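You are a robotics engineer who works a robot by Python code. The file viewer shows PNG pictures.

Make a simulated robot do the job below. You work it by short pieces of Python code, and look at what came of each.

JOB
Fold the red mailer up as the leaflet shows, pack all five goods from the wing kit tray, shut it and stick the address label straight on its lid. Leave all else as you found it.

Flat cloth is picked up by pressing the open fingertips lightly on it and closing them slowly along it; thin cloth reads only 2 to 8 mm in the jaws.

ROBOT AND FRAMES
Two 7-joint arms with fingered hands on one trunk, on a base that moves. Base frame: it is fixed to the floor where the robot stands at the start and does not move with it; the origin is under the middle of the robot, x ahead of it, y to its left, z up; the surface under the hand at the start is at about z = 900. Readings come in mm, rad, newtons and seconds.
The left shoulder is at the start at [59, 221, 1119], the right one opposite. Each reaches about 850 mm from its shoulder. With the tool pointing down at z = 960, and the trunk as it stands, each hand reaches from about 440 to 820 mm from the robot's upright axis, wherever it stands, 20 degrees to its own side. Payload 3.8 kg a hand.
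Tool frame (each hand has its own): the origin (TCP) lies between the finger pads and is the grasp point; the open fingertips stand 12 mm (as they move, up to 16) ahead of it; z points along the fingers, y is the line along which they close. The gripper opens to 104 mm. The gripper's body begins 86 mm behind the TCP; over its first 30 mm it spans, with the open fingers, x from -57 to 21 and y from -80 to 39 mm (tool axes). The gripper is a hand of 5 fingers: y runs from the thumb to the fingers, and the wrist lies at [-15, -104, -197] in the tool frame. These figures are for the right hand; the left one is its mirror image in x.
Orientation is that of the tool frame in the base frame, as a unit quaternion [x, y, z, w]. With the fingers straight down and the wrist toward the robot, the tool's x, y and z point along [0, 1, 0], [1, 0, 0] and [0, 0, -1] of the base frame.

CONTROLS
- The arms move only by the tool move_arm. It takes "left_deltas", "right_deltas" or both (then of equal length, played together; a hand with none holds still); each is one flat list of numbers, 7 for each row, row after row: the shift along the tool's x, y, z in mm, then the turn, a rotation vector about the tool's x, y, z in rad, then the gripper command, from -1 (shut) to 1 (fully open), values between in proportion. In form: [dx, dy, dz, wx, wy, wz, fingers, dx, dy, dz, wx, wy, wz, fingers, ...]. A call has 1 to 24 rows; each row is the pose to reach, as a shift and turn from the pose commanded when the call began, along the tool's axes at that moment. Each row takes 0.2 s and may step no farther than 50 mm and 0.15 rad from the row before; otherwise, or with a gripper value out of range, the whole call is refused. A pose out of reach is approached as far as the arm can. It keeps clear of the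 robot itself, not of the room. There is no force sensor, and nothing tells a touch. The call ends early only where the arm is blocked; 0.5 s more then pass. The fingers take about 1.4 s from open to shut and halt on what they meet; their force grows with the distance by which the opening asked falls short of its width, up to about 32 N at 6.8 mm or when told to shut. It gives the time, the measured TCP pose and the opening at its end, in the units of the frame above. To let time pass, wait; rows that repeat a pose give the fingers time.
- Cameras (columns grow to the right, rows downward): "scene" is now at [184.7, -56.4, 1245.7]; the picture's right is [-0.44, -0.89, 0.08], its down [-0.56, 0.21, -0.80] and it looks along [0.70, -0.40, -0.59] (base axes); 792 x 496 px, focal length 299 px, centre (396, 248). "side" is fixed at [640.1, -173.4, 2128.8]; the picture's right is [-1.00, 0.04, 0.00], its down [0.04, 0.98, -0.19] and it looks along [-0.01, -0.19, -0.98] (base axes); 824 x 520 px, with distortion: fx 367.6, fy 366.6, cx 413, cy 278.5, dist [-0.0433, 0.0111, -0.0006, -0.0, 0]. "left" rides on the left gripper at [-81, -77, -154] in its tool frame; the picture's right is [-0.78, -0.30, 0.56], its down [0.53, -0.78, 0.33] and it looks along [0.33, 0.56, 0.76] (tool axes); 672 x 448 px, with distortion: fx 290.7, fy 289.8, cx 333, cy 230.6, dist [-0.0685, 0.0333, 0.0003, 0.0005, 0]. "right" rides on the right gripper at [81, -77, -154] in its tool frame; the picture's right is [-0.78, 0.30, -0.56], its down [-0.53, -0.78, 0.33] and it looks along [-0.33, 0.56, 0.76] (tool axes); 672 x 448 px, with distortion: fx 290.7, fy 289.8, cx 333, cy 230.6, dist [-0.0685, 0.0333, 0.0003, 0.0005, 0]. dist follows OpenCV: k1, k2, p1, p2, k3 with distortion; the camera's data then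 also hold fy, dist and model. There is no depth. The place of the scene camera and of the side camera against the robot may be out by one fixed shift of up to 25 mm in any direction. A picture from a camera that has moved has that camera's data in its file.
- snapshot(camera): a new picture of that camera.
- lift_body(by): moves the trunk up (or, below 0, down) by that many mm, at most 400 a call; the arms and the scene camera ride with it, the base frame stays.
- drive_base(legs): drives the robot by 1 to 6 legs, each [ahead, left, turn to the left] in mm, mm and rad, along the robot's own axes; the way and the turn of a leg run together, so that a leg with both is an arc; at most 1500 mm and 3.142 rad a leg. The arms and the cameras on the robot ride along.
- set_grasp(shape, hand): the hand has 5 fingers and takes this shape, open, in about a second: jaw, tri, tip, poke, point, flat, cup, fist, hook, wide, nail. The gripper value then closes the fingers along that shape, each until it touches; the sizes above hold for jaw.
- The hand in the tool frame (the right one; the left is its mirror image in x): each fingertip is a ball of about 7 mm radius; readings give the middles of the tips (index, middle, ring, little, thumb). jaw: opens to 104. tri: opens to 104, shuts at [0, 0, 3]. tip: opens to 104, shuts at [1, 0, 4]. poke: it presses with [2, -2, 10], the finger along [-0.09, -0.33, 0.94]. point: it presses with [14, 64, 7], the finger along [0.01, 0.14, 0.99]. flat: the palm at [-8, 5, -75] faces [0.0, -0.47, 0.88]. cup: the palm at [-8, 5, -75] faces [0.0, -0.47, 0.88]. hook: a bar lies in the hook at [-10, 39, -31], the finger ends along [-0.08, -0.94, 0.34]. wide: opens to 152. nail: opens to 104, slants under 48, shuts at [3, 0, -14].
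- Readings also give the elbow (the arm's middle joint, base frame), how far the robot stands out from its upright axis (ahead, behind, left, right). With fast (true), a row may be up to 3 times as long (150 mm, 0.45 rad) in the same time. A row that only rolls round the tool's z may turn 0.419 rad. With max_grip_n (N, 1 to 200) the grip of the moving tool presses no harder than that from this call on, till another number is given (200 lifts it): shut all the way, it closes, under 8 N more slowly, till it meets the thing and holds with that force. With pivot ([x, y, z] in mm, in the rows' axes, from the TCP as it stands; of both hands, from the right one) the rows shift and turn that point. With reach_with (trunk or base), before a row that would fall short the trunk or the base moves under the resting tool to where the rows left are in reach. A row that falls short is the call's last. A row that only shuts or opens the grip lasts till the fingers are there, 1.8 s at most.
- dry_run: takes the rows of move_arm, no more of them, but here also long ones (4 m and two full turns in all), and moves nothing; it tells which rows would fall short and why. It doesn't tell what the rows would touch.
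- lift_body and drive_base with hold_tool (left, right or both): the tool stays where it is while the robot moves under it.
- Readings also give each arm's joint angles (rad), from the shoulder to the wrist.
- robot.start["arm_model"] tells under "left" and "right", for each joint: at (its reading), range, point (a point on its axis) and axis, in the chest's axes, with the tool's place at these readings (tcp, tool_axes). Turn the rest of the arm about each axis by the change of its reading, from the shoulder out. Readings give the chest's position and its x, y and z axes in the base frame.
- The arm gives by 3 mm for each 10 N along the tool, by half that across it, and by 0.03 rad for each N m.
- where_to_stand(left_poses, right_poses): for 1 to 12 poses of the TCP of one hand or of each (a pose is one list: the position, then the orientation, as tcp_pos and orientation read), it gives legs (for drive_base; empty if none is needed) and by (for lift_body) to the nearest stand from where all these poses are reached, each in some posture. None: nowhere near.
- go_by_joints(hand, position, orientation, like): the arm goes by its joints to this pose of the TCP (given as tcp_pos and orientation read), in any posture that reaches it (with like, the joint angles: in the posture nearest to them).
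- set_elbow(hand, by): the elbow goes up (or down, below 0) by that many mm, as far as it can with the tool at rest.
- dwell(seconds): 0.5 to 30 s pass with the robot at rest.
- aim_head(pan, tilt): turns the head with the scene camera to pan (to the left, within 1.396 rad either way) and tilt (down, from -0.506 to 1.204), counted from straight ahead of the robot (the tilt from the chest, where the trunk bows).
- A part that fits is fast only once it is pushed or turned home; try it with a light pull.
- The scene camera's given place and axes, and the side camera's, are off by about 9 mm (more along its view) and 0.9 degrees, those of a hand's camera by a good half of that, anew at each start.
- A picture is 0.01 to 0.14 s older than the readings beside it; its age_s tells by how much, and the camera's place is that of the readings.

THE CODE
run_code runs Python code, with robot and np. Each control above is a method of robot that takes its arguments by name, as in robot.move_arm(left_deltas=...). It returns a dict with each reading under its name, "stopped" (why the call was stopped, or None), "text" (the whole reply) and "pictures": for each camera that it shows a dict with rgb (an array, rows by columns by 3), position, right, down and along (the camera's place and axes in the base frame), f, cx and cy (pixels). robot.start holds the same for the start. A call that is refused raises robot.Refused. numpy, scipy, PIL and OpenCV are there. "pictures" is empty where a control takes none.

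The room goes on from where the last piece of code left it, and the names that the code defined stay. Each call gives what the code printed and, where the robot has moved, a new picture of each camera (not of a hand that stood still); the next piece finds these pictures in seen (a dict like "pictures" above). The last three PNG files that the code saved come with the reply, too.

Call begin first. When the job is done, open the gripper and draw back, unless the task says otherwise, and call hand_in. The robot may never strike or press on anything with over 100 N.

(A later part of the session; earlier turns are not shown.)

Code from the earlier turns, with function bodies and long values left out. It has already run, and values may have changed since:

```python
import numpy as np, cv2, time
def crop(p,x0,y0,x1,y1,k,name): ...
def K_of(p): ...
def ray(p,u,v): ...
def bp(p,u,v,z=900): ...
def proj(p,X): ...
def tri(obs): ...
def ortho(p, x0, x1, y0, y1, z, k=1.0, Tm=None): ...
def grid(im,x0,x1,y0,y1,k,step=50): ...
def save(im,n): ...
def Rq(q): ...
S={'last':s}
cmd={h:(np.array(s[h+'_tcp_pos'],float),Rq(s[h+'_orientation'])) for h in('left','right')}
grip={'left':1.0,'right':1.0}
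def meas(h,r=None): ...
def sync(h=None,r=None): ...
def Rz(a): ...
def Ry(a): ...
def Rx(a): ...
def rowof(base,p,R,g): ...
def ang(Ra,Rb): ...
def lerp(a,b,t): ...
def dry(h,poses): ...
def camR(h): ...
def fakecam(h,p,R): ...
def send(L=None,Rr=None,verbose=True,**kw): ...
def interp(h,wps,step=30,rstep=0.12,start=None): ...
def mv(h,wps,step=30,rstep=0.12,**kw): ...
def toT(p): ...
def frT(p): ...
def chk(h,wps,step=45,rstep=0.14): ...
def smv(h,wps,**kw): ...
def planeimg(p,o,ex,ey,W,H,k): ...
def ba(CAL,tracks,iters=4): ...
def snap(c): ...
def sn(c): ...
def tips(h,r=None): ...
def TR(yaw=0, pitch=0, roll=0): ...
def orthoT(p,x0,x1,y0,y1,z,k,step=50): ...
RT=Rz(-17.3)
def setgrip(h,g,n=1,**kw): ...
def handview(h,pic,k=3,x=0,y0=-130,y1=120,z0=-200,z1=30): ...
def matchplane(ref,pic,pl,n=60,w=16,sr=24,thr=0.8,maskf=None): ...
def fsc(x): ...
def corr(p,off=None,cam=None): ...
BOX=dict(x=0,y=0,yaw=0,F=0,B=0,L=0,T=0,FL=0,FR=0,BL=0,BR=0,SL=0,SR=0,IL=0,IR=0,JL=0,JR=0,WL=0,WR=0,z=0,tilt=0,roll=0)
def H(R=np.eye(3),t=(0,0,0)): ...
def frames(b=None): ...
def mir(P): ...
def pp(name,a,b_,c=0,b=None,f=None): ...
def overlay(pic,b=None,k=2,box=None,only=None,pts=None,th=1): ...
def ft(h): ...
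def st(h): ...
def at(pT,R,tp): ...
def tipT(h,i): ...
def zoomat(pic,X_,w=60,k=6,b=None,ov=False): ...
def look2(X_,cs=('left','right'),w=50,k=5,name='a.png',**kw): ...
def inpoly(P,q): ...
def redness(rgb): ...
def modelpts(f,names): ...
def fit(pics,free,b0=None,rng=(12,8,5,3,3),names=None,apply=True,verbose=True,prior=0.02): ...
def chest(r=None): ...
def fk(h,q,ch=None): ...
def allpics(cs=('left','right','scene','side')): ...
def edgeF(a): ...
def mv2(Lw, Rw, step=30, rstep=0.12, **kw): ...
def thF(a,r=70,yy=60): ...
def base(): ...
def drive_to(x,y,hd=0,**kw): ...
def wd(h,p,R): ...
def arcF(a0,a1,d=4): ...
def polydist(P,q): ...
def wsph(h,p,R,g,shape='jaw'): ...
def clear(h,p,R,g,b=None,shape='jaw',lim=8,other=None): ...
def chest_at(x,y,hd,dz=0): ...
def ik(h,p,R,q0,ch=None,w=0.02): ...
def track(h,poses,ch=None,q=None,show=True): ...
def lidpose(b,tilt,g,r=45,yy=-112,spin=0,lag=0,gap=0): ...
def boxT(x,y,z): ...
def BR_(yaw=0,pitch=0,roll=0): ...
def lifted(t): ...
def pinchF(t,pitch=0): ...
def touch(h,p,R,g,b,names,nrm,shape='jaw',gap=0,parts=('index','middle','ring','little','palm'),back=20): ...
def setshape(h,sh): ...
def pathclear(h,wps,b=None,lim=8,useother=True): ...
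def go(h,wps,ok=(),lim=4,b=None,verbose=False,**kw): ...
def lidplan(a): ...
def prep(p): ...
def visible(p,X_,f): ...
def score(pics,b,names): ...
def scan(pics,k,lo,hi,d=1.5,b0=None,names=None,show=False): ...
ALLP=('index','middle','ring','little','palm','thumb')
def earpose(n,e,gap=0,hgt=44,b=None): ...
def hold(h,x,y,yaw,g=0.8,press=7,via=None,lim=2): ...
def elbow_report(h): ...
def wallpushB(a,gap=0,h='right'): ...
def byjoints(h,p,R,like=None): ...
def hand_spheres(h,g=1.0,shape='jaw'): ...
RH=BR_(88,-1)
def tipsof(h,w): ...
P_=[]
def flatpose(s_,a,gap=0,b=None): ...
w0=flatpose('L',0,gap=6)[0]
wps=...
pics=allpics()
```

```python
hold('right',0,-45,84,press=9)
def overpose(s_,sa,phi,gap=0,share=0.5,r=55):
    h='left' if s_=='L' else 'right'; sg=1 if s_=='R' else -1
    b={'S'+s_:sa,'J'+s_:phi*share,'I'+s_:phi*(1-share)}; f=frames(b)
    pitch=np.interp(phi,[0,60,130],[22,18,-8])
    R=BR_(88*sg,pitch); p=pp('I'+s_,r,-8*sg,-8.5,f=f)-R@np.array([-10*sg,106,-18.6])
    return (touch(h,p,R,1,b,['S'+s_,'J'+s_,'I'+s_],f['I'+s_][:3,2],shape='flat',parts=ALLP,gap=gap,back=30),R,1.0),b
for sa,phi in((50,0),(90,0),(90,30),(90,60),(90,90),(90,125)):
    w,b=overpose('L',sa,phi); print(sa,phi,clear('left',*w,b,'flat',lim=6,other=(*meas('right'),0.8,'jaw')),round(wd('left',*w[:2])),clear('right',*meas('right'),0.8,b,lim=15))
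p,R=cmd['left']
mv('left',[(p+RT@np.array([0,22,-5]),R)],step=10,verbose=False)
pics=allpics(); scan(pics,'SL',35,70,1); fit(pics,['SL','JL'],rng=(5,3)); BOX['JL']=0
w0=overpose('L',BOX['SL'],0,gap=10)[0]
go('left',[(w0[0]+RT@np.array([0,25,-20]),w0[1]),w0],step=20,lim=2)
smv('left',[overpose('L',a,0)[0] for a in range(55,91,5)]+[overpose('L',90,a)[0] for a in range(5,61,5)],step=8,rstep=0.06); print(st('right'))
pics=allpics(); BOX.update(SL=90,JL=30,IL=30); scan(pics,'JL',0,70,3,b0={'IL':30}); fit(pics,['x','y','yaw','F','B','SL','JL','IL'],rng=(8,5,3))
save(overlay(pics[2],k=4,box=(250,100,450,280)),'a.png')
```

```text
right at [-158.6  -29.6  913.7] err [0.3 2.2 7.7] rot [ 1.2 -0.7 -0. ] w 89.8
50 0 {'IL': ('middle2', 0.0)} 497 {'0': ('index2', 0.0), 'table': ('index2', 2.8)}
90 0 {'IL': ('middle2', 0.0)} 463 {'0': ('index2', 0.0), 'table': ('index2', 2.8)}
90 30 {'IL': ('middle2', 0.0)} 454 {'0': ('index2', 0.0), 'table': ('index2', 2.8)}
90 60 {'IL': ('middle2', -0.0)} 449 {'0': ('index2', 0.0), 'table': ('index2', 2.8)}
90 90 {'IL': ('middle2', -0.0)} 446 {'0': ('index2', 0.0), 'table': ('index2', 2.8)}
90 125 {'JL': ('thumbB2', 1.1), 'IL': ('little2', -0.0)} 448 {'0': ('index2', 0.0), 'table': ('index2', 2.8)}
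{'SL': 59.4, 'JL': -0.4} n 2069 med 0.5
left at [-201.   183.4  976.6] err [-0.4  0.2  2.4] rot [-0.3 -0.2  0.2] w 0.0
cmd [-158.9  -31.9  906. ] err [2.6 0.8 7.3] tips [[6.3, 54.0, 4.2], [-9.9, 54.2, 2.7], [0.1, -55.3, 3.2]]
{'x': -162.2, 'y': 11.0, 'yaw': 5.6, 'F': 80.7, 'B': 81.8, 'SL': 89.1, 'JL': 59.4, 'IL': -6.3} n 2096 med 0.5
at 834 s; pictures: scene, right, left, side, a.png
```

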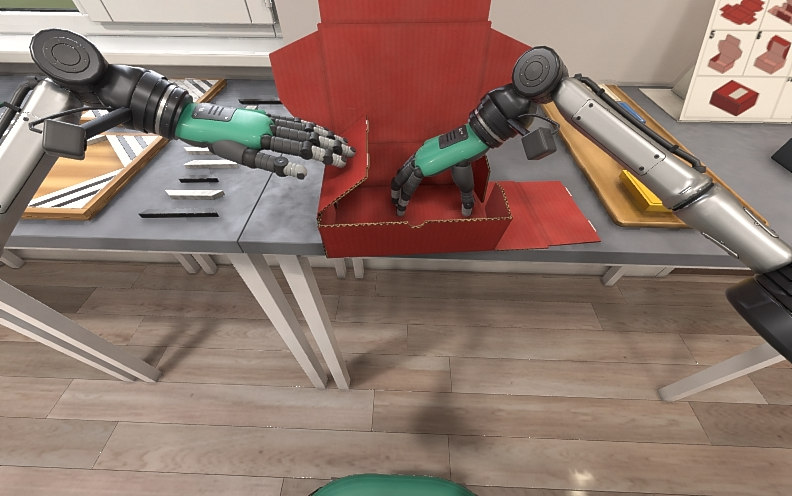

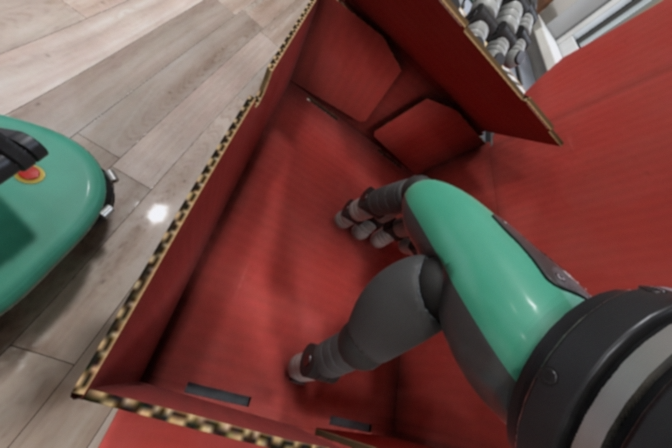

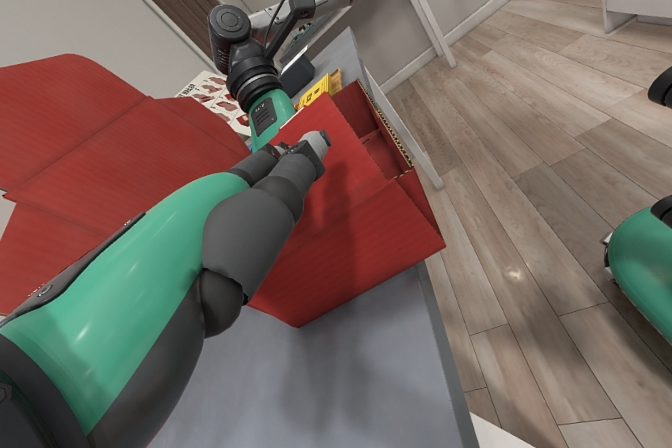

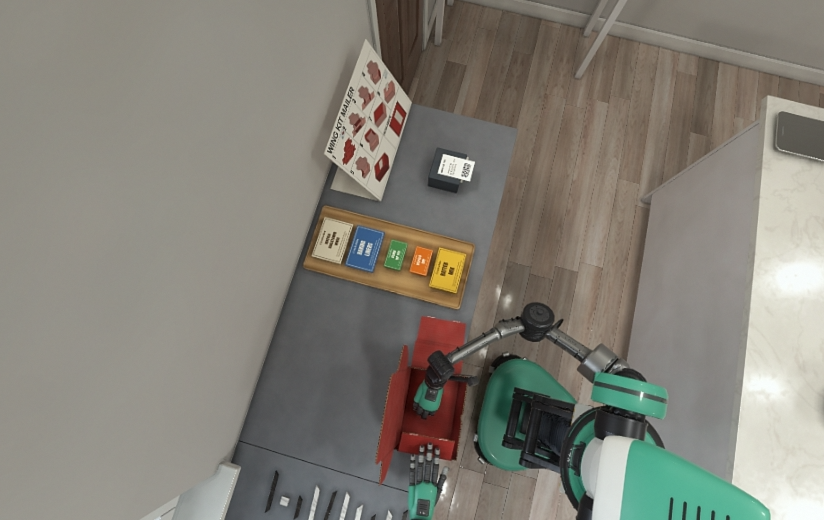

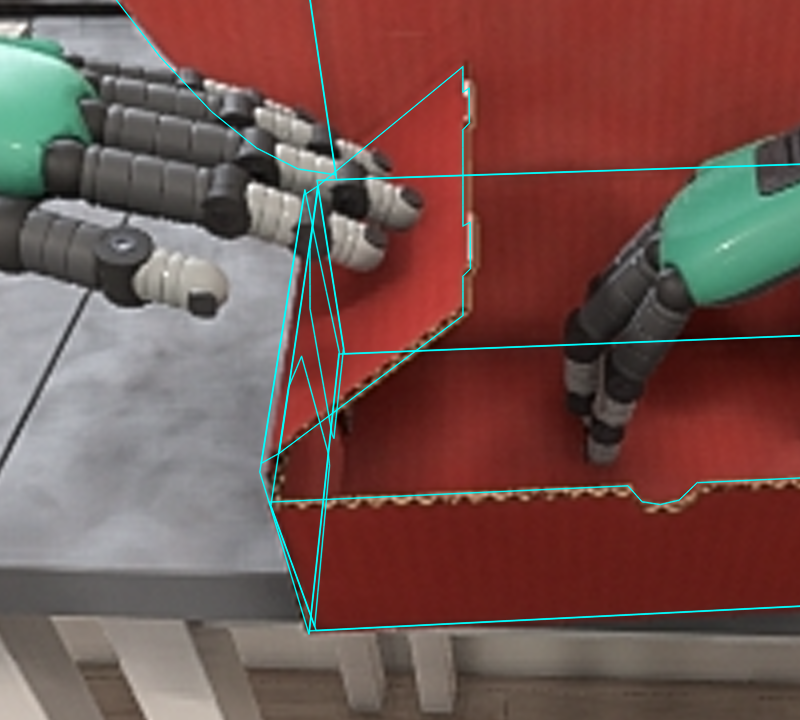

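```python
smv('left',[overpose('L',90,a,share=0.6)[0] for a in range(65,126,5)],step=8,rstep=0.06); print(st('right'))
pics=allpics(); BOX.update(SL=90,JL=70,IL=50); scan(pics,'IL',20,70,3); fit(pics,['x','y','yaw','F','B','SL','JL','IL'],rng=(8,5,3))
save(np.hstack([overlay(pics[2],k=4,box=(270,130,430,280)),cv2.resize(pics[1]['rgb'][0:240,250:590],None,fx=2.5,fy=2.5,interpolation=cv2.INTER_CUBIC)]),'a.png')
```

```text
left at [-202.4  183.3  956.1] err [-1.4  0.1  2.4] rot [-0.4 -0.1  0. ] w 0.0
cmd [-158.9  -31.9  906. ] err [2.7 0.8 7.3] tips [[6.3, 54.0, 4.2], [-9.9, 54.2, 2.7], [0.1, -55.3, 3.2]]
{'x': -161.8, 'y': 11.4, 'yaw': 5.6, 'F': 82.5, 'B': 82.2, 'SL': 91.6, 'JL': 63.5, 'IL': 56.9} n 1885 med 0.51
at 837 s; pictures: scene, left, side, a.png
```

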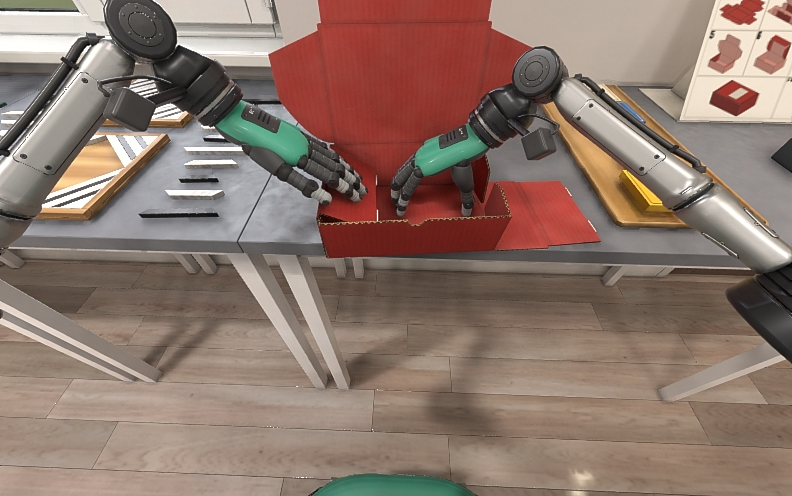

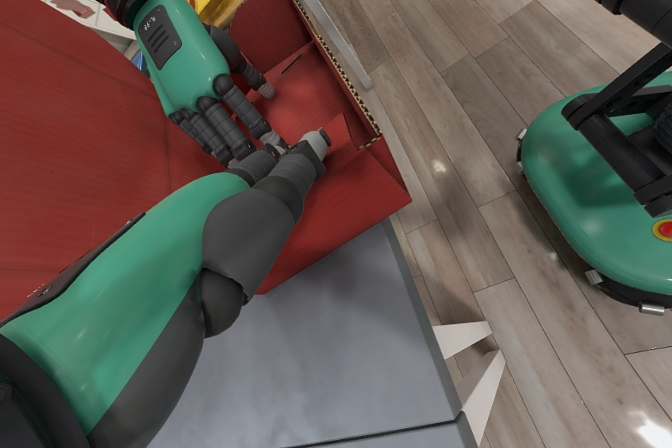

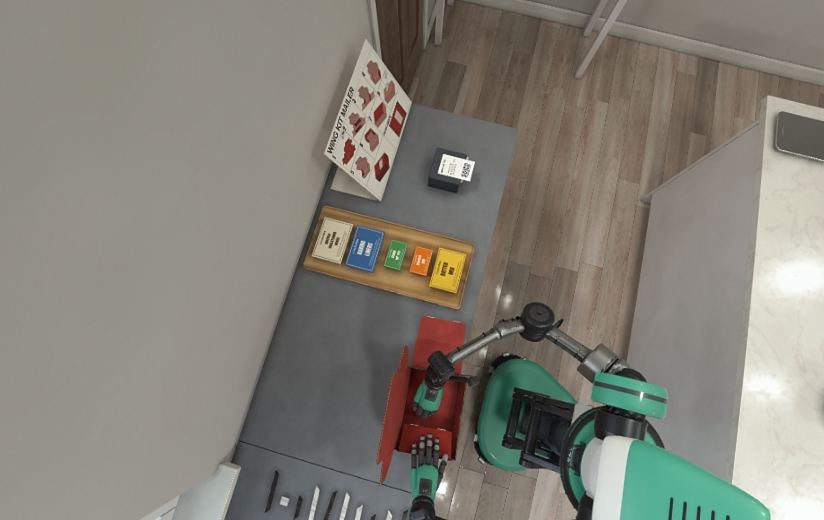

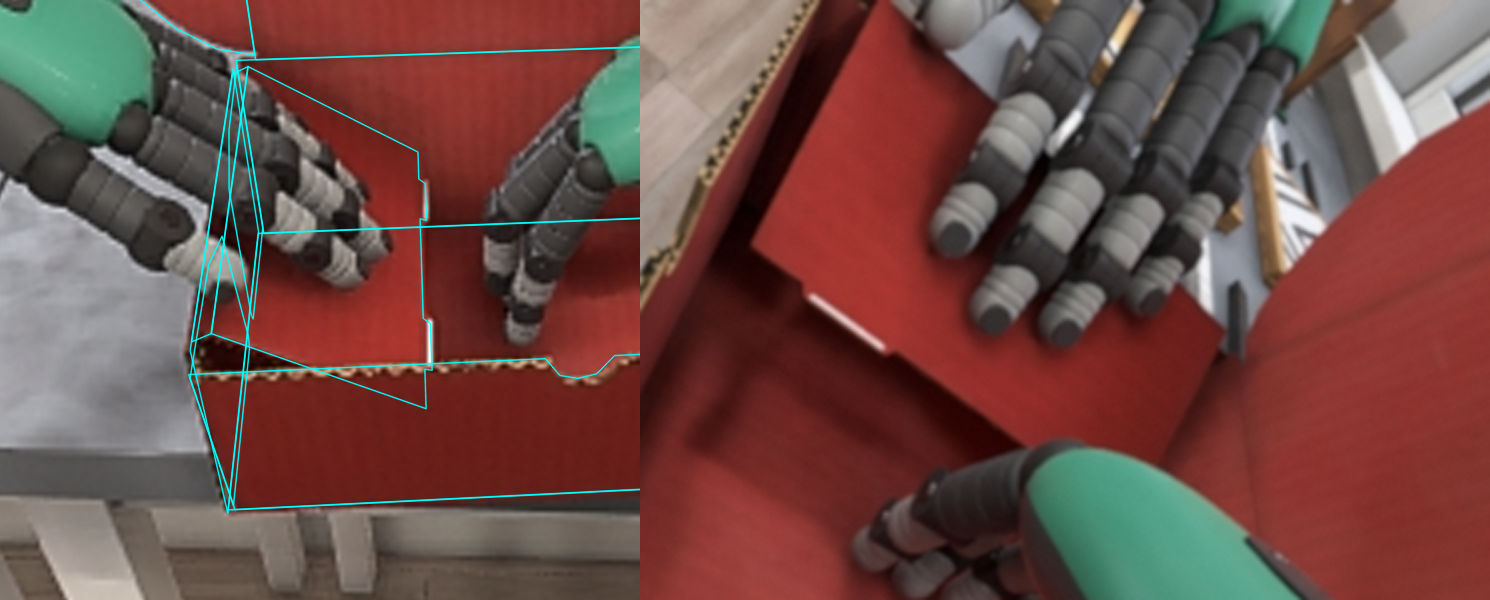

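```python
S['last']=robot.dwell(seconds=30);S['last']=robot.dwell(seconds=30)
seq=[(90,120),(90,110),(89,100),(86,92),(82,85),(77,78),(72,72),(66,66),(60,60)]
mv('left',[overpose('L',a,p_,share=0.55,gap=2)[0] for a,p_ in seq],step=8,rstep=0.06,verbose=False)
p,R=cmd['left']; mv('left',[(p+RT@np.array([0,30,45]),R)],step=12,verbose=False)
pics=allpics()
best=max(((score(pics,{'SL':a,'JL':f_/2,'IL':f_/2},['SL','JL','IL']),a,f_) for a in range(56,92,3) for f_ in range(50,115,4)))
print(best); BOX.update(SL=best[1],JL=best[2]/2,IL=best[2]/2); fit(pics,['x','y','yaw','F','B','SL','JL','IL'],rng=(5,3))
save(np.hstack([overlay(pics[2],k=4,box=(270,130,430,280)),overlay(pics[1],k=2.5,box=(250,0,590,240))]),'a.png')
```

```text
(np.float64(131.65698611876005), 68, 94)
{'x': -161.6, 'y': 11.8, 'yaw': 5.6, 'F': 83.8, 'B': 83.2, 'SL': 69.2, 'JL': 41.2, 'IL': 52.2} n 2152 med 0.49
at 903 s; pictures: scene, left, side, a.png
```

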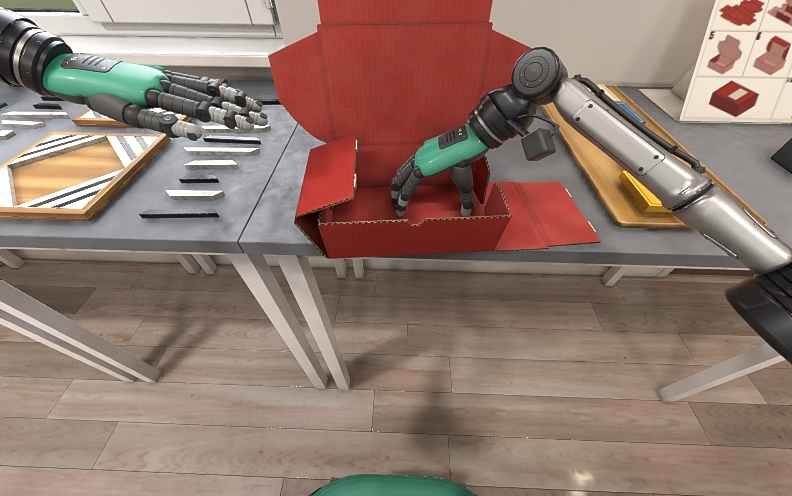

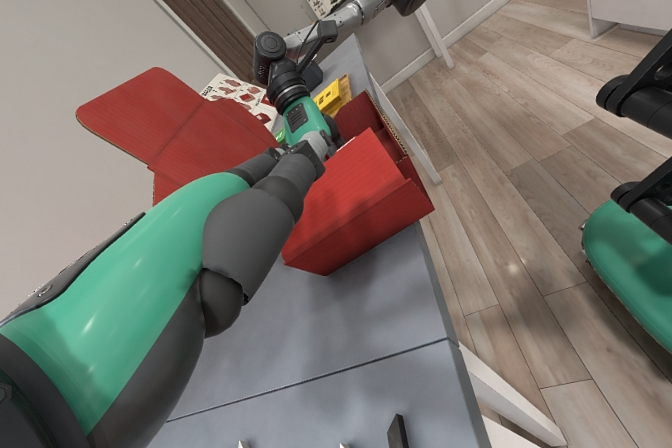

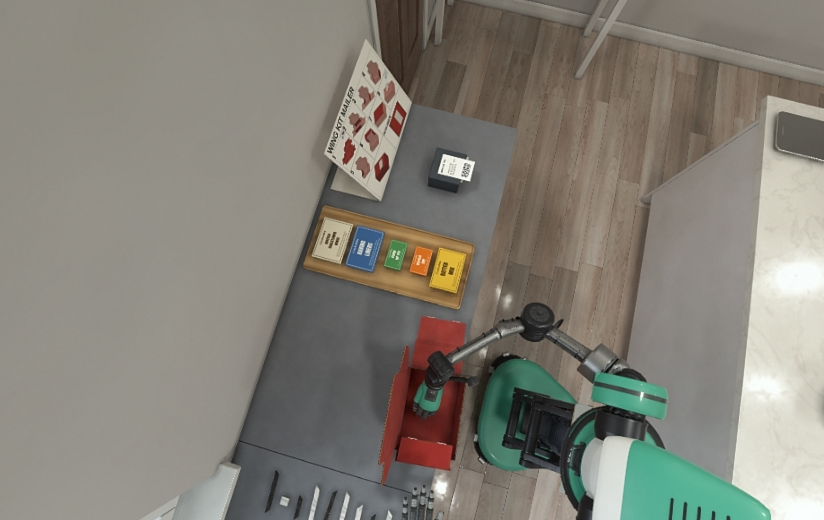

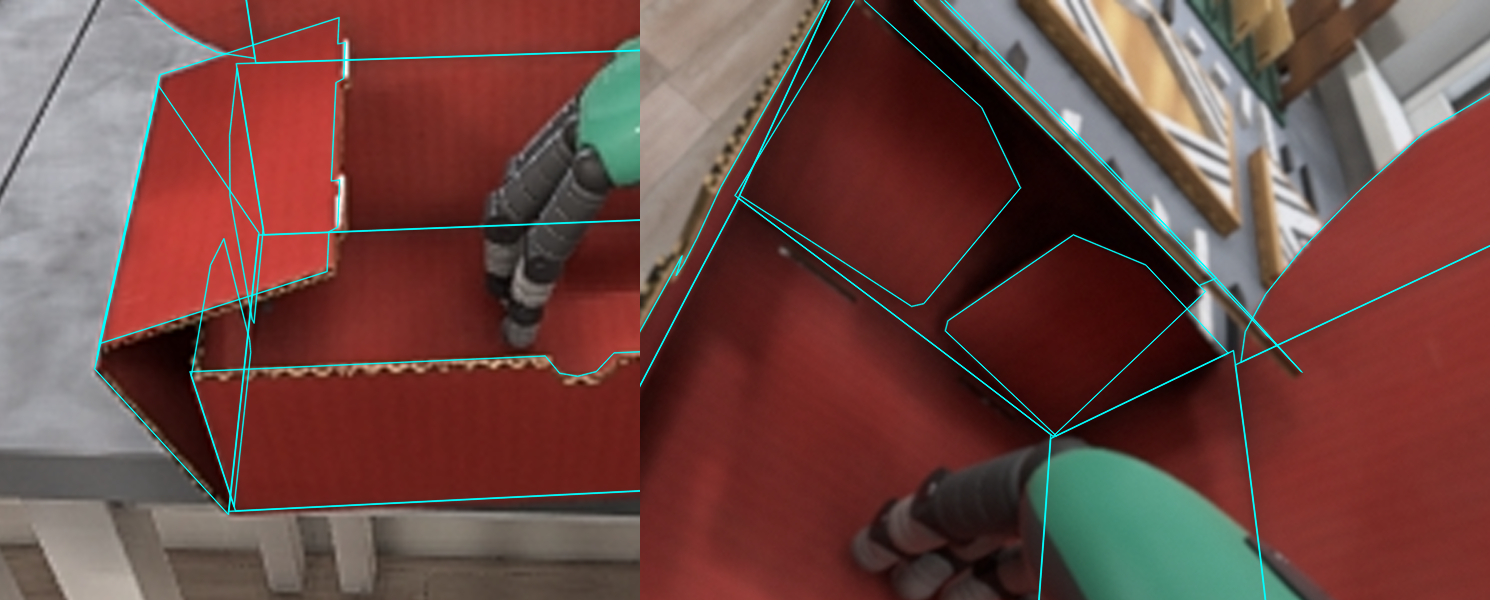

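```python
def vpose(s_,sa,phi,open_=0,back=0,rI=52,rS=33,xb=-8):
    h='left' if s_=='L' else 'right'; sg=1 if s_=='R' else -1
    b={'S'+s_:sa,'J'+s_:phi/2,'I'+s_:phi/2}; f=frames(b)
    Pf=pp('I'+s_,rI,xb*sg,-8.5,f=f); Pt=pp('S'+s_,rS,xb*sg,-9.5,f=f)
    y=(Pf-Pt); D=np.linalg.norm(y); y/=D
    x=f['0'][:3,0]*(-sg); z=np.cross(x,y); R=np.stack([x,y,z],1)
    g=float(np.interp((D+open_)/2,[7,9.5,25.5,41,59],[-1,-0.9,-0.3,0.3,1]))
    return ((Pf+Pt)/2-z*(3.5+back),R,g),b
seq=[(69,93),(76,95),(83,99),(89,106),(90,115),(90,125),(90,135),(90,145),(90,155),(90,165),(90,180)]
for sa,ph in seq:
    w,b=vpose('L',sa,ph); print(sa,ph,round(w[2],2),toT(w[0]).round(),clear('left',*w,b,'jaw',lim=3,other=(*meas('right'),0.8,'jaw')),round(wd('left',*w[:2])))
setshape('left','jaw')
wA=vpose('L',69,93,open_=26,back=60)[0]; wB=vpose('L',69,93,open_=26)[0]
print(pathclear('left',[wA,wB]),chk('left',[wA,wB]+[vpose('L',*a)[0] for a in seq]))
```

```text
69 93 0.46 [-182.  139.  970.] {'SL': ('thumb3', 1.2), 'IL': ('index2', -0.4)} 499
76 95 0.44 [-181.  130.  969.] {'SL': ('thumb3', 1.2), 'IL': ('index2', -0.3)} 488
83 99 0.39 [-180.  121.  966.] {'SL': ('thumb3', 1.2), 'IL': ('index2', -0.3)} 478
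89 106 0.31 [-180.  115.  961.] {'SL': ('thumb3', 1.1), 'IL': ('middle2', -0.3)} 471
90 115 0.2 [-180.  114.  957.] {'SL': ('thumb3', 1.1), 'IL': ('index2', -0.3)} 468
90 125 0.07 [-180.  115.  952.] {'SL': ('thumb3', 1.1), 'IL': ('middle2', -0.3)} 466
90 135 -0.07 [-180.  117.  948.] {'SL': ('thumb3', 1.1), 'IL': ('middle2', -0.2)} 465
90 145 -0.22 [-180.  120.  944.] {'SL': ('thumb3', 1.1), 'IL': ('middle2', -0.2)} 465
90 155 -0.37 [-181.  123.  941.] {'SL': ('thumb3', 1.1), 'IL': ('middle2', -0.1)} 465
90 165 -0.53 [-181.  126.  939.] {'SL': ('thumb3', 1.0), 'IL': ('middle2', -0.1)} 466
90 180 -0.77 [-182.  132.  936.] {'FL': ('index2', 3.0), 'SL': ('thumb3', 0.9), 'IL': ('middle2', -0.1)} 469
{} (True, 'every row is in reach\nleft fingertips at the last pose, as now bent (base frame): [[596.0, 84.0, 926.0], [612.0, 76.0, 926.0], [627.0, 67.0, 930.0], [644.0, 69.0, 950.0], [616.0, 190.0, 938.0]]')
at 903 s; pictures: scene, left, side
```

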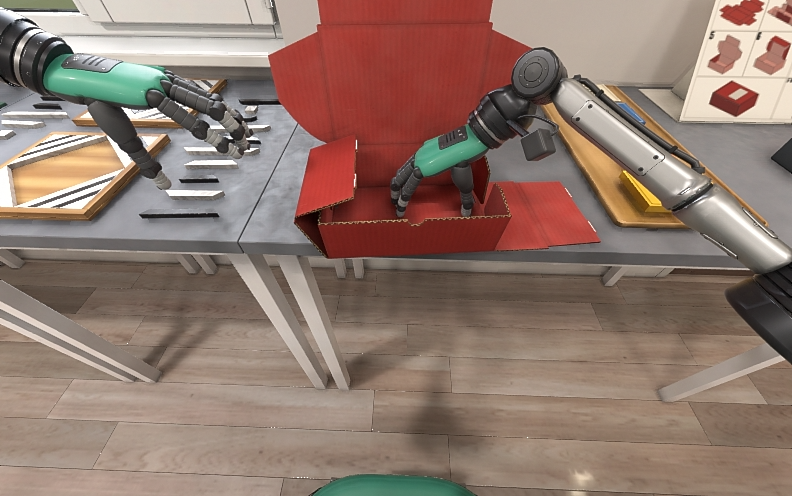

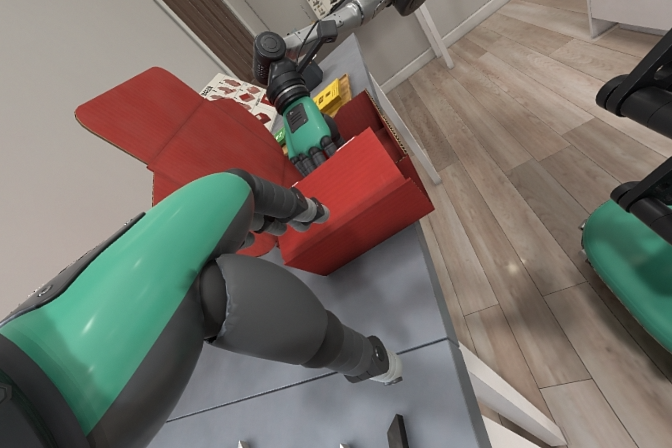

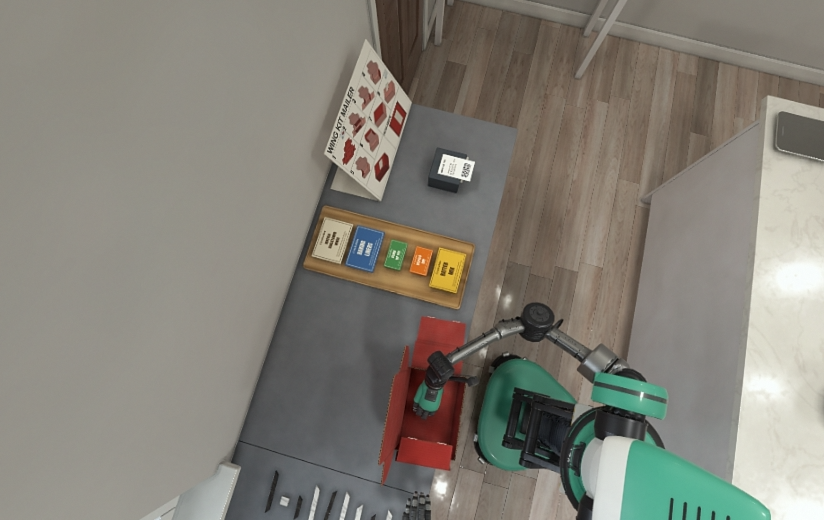

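```python
go('left',[wA,wB],step=20)
def runV(s_,seq,n=2,**kw):
    h='left' if s_=='L' else 'right'
    q=[]
    for a in seq:
        w=vpose(s_,*a,**kw)[0]; cur=q[-1] if q else (cmd[h][0],cmd[h][1],grip[h])
        q+=[(*lerp(cur,w,(i+1)/n)[:2],w[2]) for i in range(n)]
    return send(q,None) if h=='left' else send(None,q)
setgrip('left',vpose('L',69,93)[0][2],verbose=False)
runV('L',[(76,95),(83,99),(89,106),(90,115),(90,125),(90,135),(90,143),(90,150)],n=3); print(ft('left').tolist(),st('right'))
pics=allpics(); BOX.update(SL=90,JL=75,IL=75); scan(pics,'IL',55,90,2); fit(pics,['x','y','yaw','F','B','SL','IL'],rng=(5,3))
save(np.hstack([overlay(pics[2],k=4,box=(270,130,430,280)),cv2.resize(pics[1]['rgb'][0:240,250:590],None,fx=2.5,fy=2.5,interpolation=cv2.INTER_CUBIC)]),'a.png')
```

```text
left at [-181.8  121.8  944.3] err [-1.4  0.7  1.5] rot [ 0.3 -0.3  0.1] w 33.7
[[-6.0, 24.1, 4.6], [11.1, 23.8, 3.3], [27.8, 25.3, 0.2], [43.0, 23.0, -12.2], [-0.4, -22.4, 3.2]] cmd [-158.9  -31.9  906. ] err [0.3 1.4 7.3] tips [[6.3, 54.0, 4.2], [-10.6, 54.5, 3.7], [0.1, -55.3, 3.2]]
{'x': -161.9, 'y': 11.9, 'yaw': 5.6, 'F': 83.9, 'B': 83.6, 'SL': 89.7, 'IL': 74.4} n 1956 med 0.49
at 913 s; pictures: scene, left, side, a.png
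```

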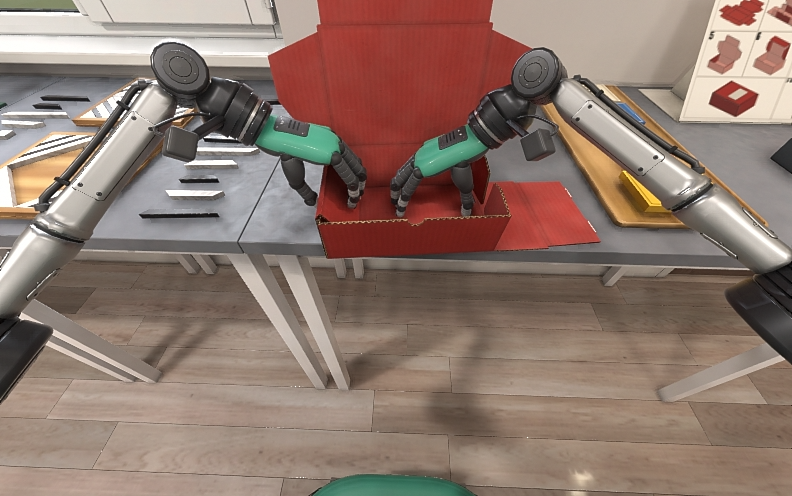

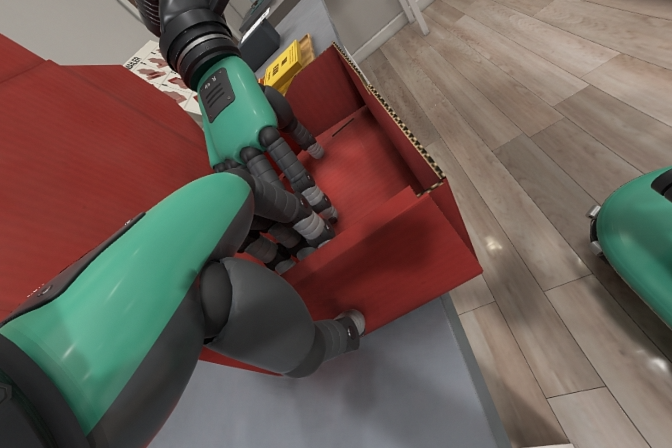

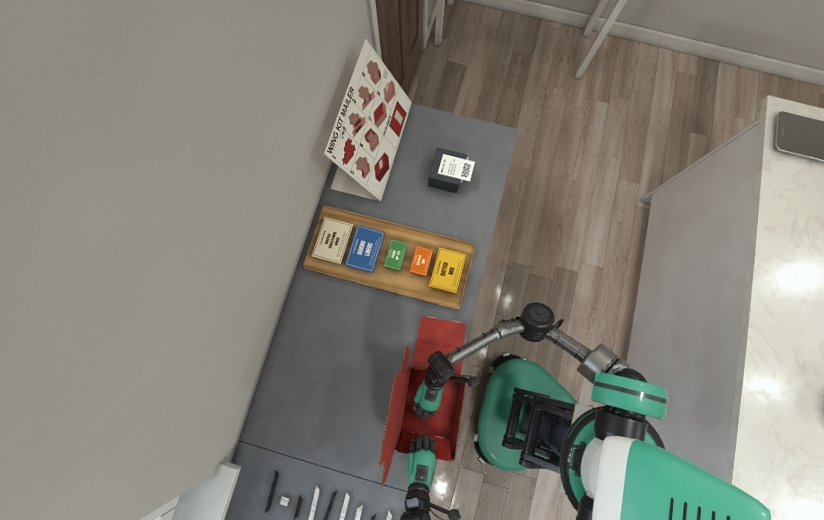

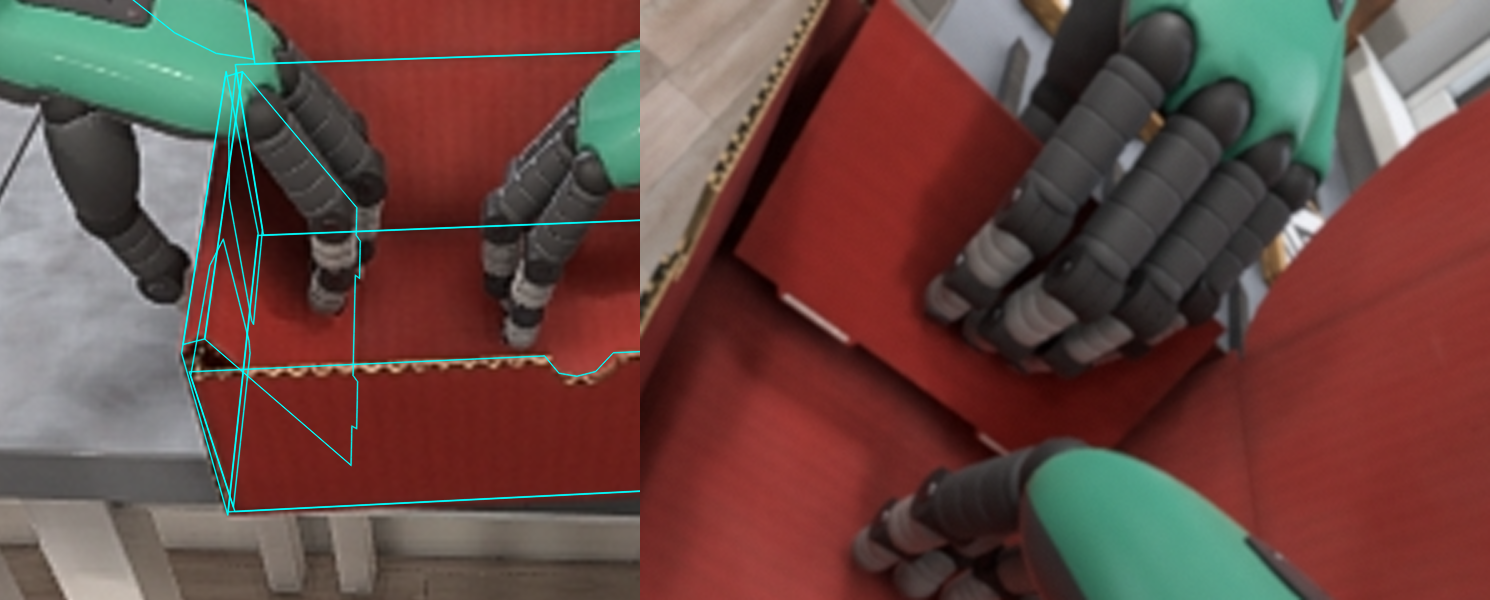

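```python
runV('L',[(90,157),(90,164),(90,170),(90,175),(90,180)],n=3); print(ft('left').tolist(),st('right'))
im1=cv2.resize(snap('right')['rgb'][0:240,250:590],None,fx=2,fy=2,interpolation=cv2.INTER_CUBIC)
setgrip('left',-1,n=3); print(ft('left').tolist())
im2=cv2.resize(snap('right')['rgb'][0:240,250:590],None,fx=2,fy=2,interpolation=cv2.INTER_CUBIC)
save(np.hstack([im1,im2]),'a.png')
```

```text
left at [-182.5  132.7  937.7] err [-0.7  0.3  1.4] rot [0.2 0.  0.2] w 14.0
[[-6.0, 12.7, 3.2], [10.9, 13.4, 2.2], [27.5, 13.6, -1.1], [43.1, 11.7, -11.8], [0.1, -9.0, 1.7]] cmd [-158.9  -31.9  906. ] err [-0.   1.1  8.8] tips [[6.3, 54.0, 4.2], [-11.8, 54.5, 3.4], [0.1, -55.3, 3.2]]
left at [-182.5  133.4  938.5] err [-0.7  1.1  2.2] rot [ 0.2  0.  -0.2] w 12.0
[[-4.9, 11.2, 3.7], [10.9, 12.3, 1.6], [27.3, 12.2, 0.4], [43.1, 11.7, -11.8], [0.7, -7.1, 0.7]]
at 917 s; pictures: scene, left, side, a.png
```

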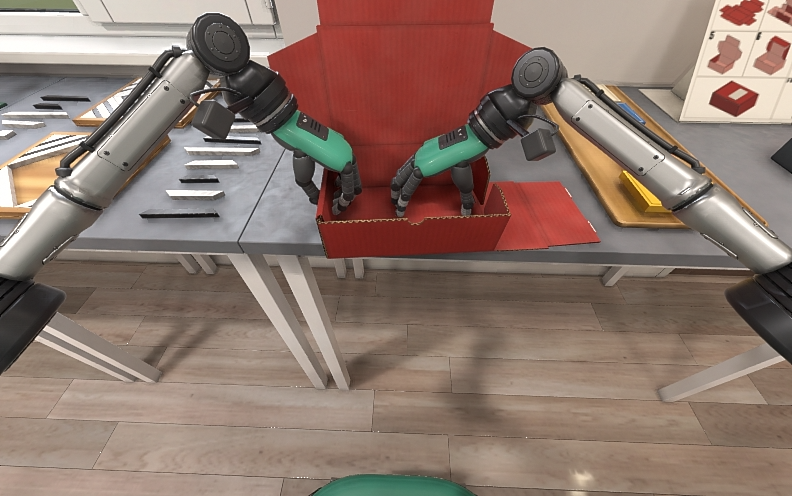

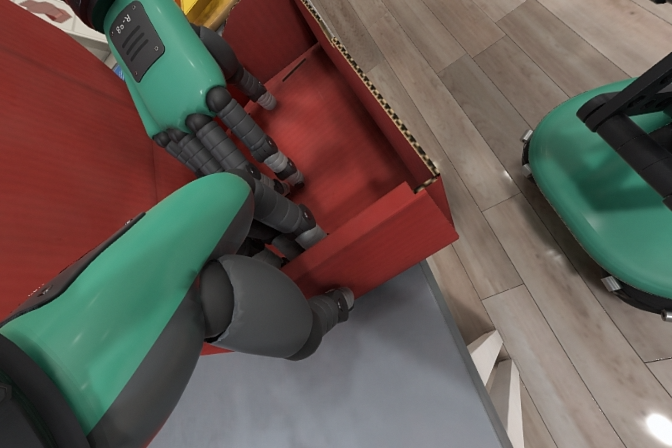

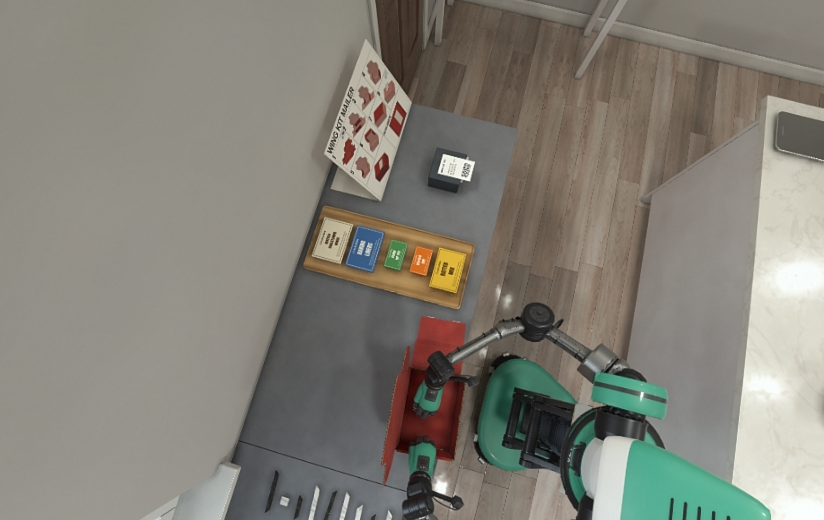

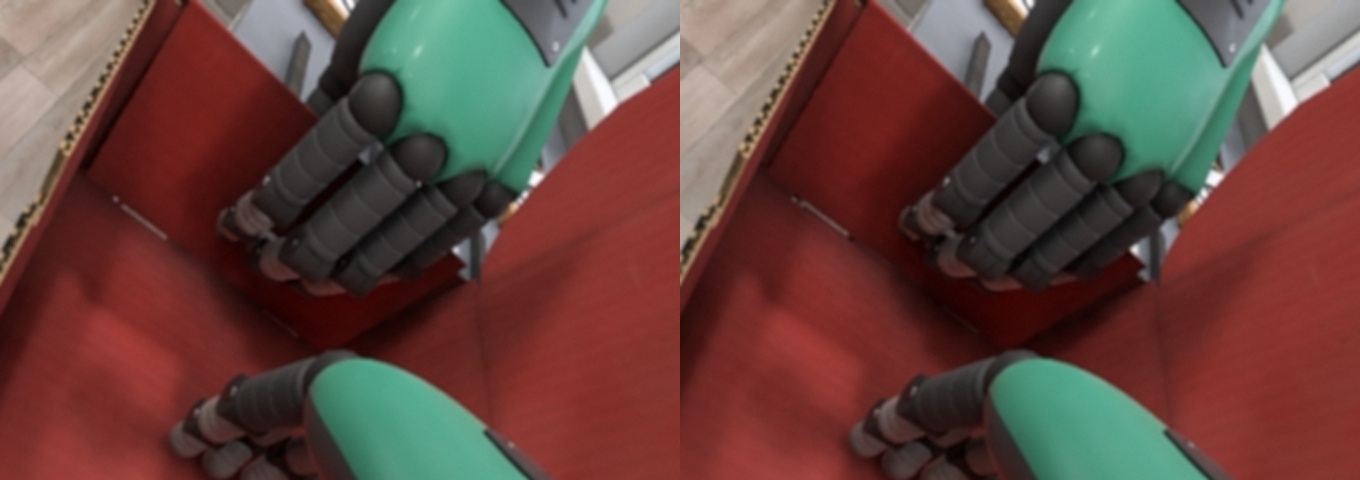

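```python
S['last']=robot.dwell(seconds=30)
for g in(-0.7,-0.55,-0.35): setgrip('left',g,n=2,verbose=False); print(g,S['last']['left_width'],st('right'))
im1=cv2.resize(snap('right')['rgb'][0:240,250:590],None,fx=2,fy=2,interpolation=cv2.INTER_CUBIC)
pics=allpics(); BOX.update(SL=90,JL=90,IL=88); fit(pics,['x','y','yaw','F','B','SL','IL'],rng=(5,3))
save(np.hstack([im1,overlay(pics[2],k=3.2,box=(270,130,430,280))]),'a.png')
```

```text
-0.7 19.4 cmd [-158.9  -31.9  906. ] err [1.5 2.2 7.5] tips [[6.3, 54.0, 4.2], [-10.9, 54.5, 4.3], [0.1, -55.3, 3.2]]
-0.55 23.1 cmd [-158.9  -31.9  906. ] err [1.9 2.1 7.4] tips [[6.3, 54.0, 4.2], [-10.9, 54.5, 4.3], [0.1, -55.3, 3.2]]
-0.35 35.4 cmd [-158.9  -31.9  906. ] err [1.7 2.2 7.4] tips [[6.3, 54.0, 4.2], [-10.9, 54.5, 4.3], [0.1, -55.3, 3.2]]
{'x': -162.3, 'y': 11.8, 'yaw': 5.7, 'F': 85.2, 'B': 84.5, 'SL': 89.5, 'IL': 82.7} n 1907 med 0.55
at 951 s; pictures: scene, left, side, a.png
```

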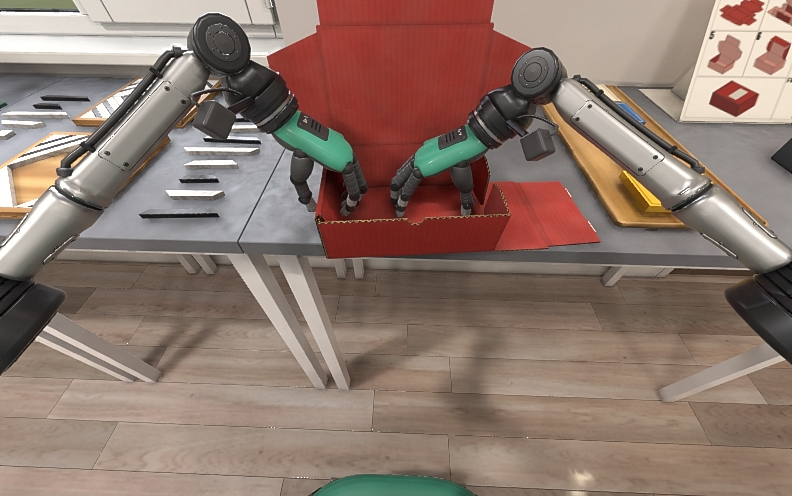

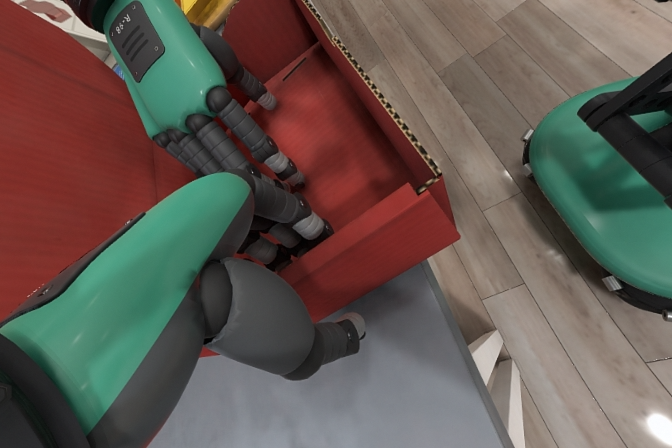

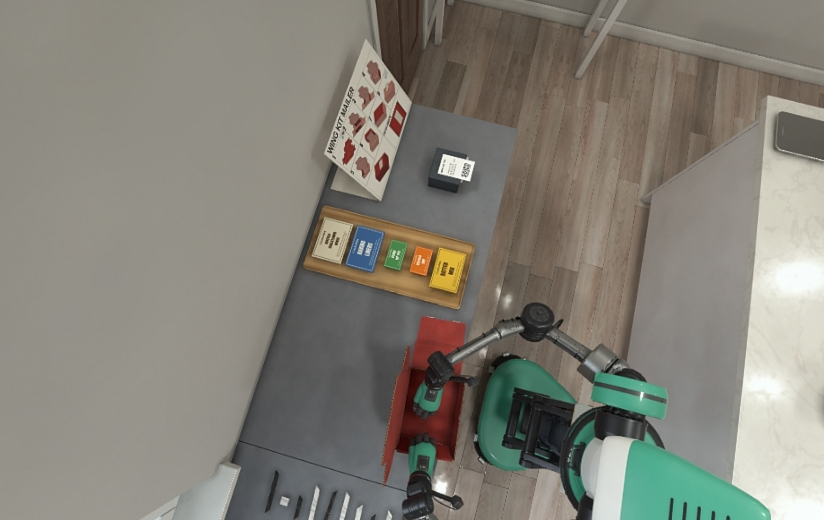

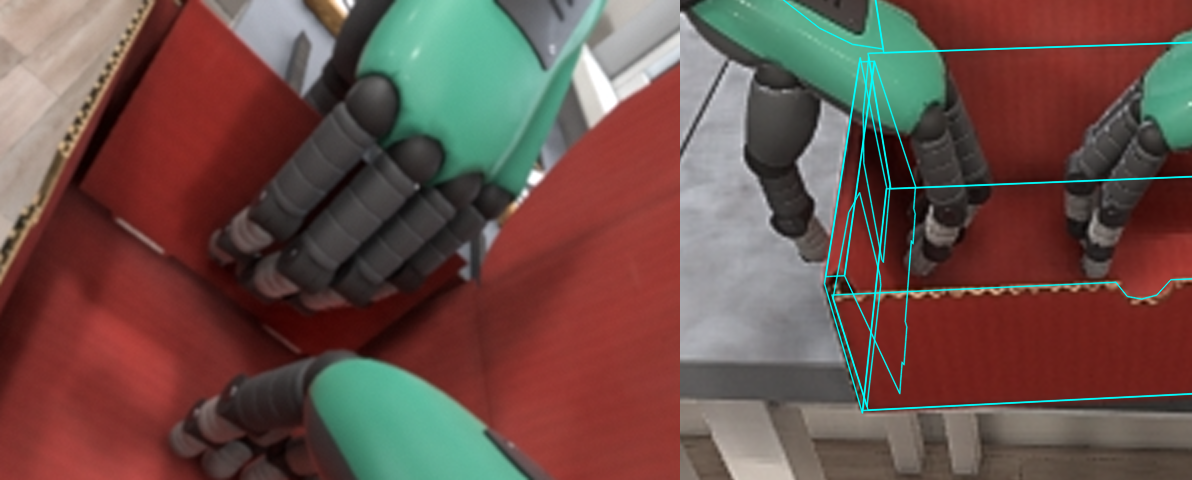

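```python
def zc(pic,X_,w=30,k=10): return zoomat(pic,X_,w,k)
BOX.update(SL=90,JL=90,IL=90)
tabF=pp('0',-43,119.5,1.5); strip=pp('0',-79,122,82)
a0=zc(snap('right'),tabF,28,9)
setgrip('left',-0.77,n=2,verbose=False); print(st('right'),st('left')); a1=zc(snap('right'),tabF,28,9)
setgrip('left',-1,n=2,verbose=False); print(st('right'),st('left')); pr_=snap('right'); a2=zc(pr_,tabF,28,9)
save(np.hstack([a0,a1,a2]),'a.png')
save(np.hstack([zc(snap('left'),strip,36,7),zc(snap('scene'),strip,18,14),zoomat(pr_,tabF,28,9,ov=True)]),'b.png')
```

```text
cmd [-158.9  -31.9  906. ] err [1.1 2.  7.8] tips [[6.3, 54.0, 4.2], [-10.5, 54.4, 2.8], [0.1, -55.3, 3.2]] cmd [-181.8  132.4  936.3] err [ 0.3  3.7 -0.3] tips [[-5.2, 13.3, 2.4], [10.2, 13.8, 1.7], [-1.3, -5.9, 0.0]]
cmd [-158.9  -31.9  906. ] err [-0.3  1.3  8.3] tips [[6.3, 54.0, 4.2], [-11.4, 53.9, 3.6], [0.1, -55.3, 3.2]] cmd [-181.8  132.4  936.3] err [-0.2  3.6 -0.3] tips [[-5.2, 12.2, 4.1], [12.0, 13.2, 2.5], [-1.3, -5.9, 0.0]]
at 953 s; pictures: scene, left, side, a.png, b.png
```

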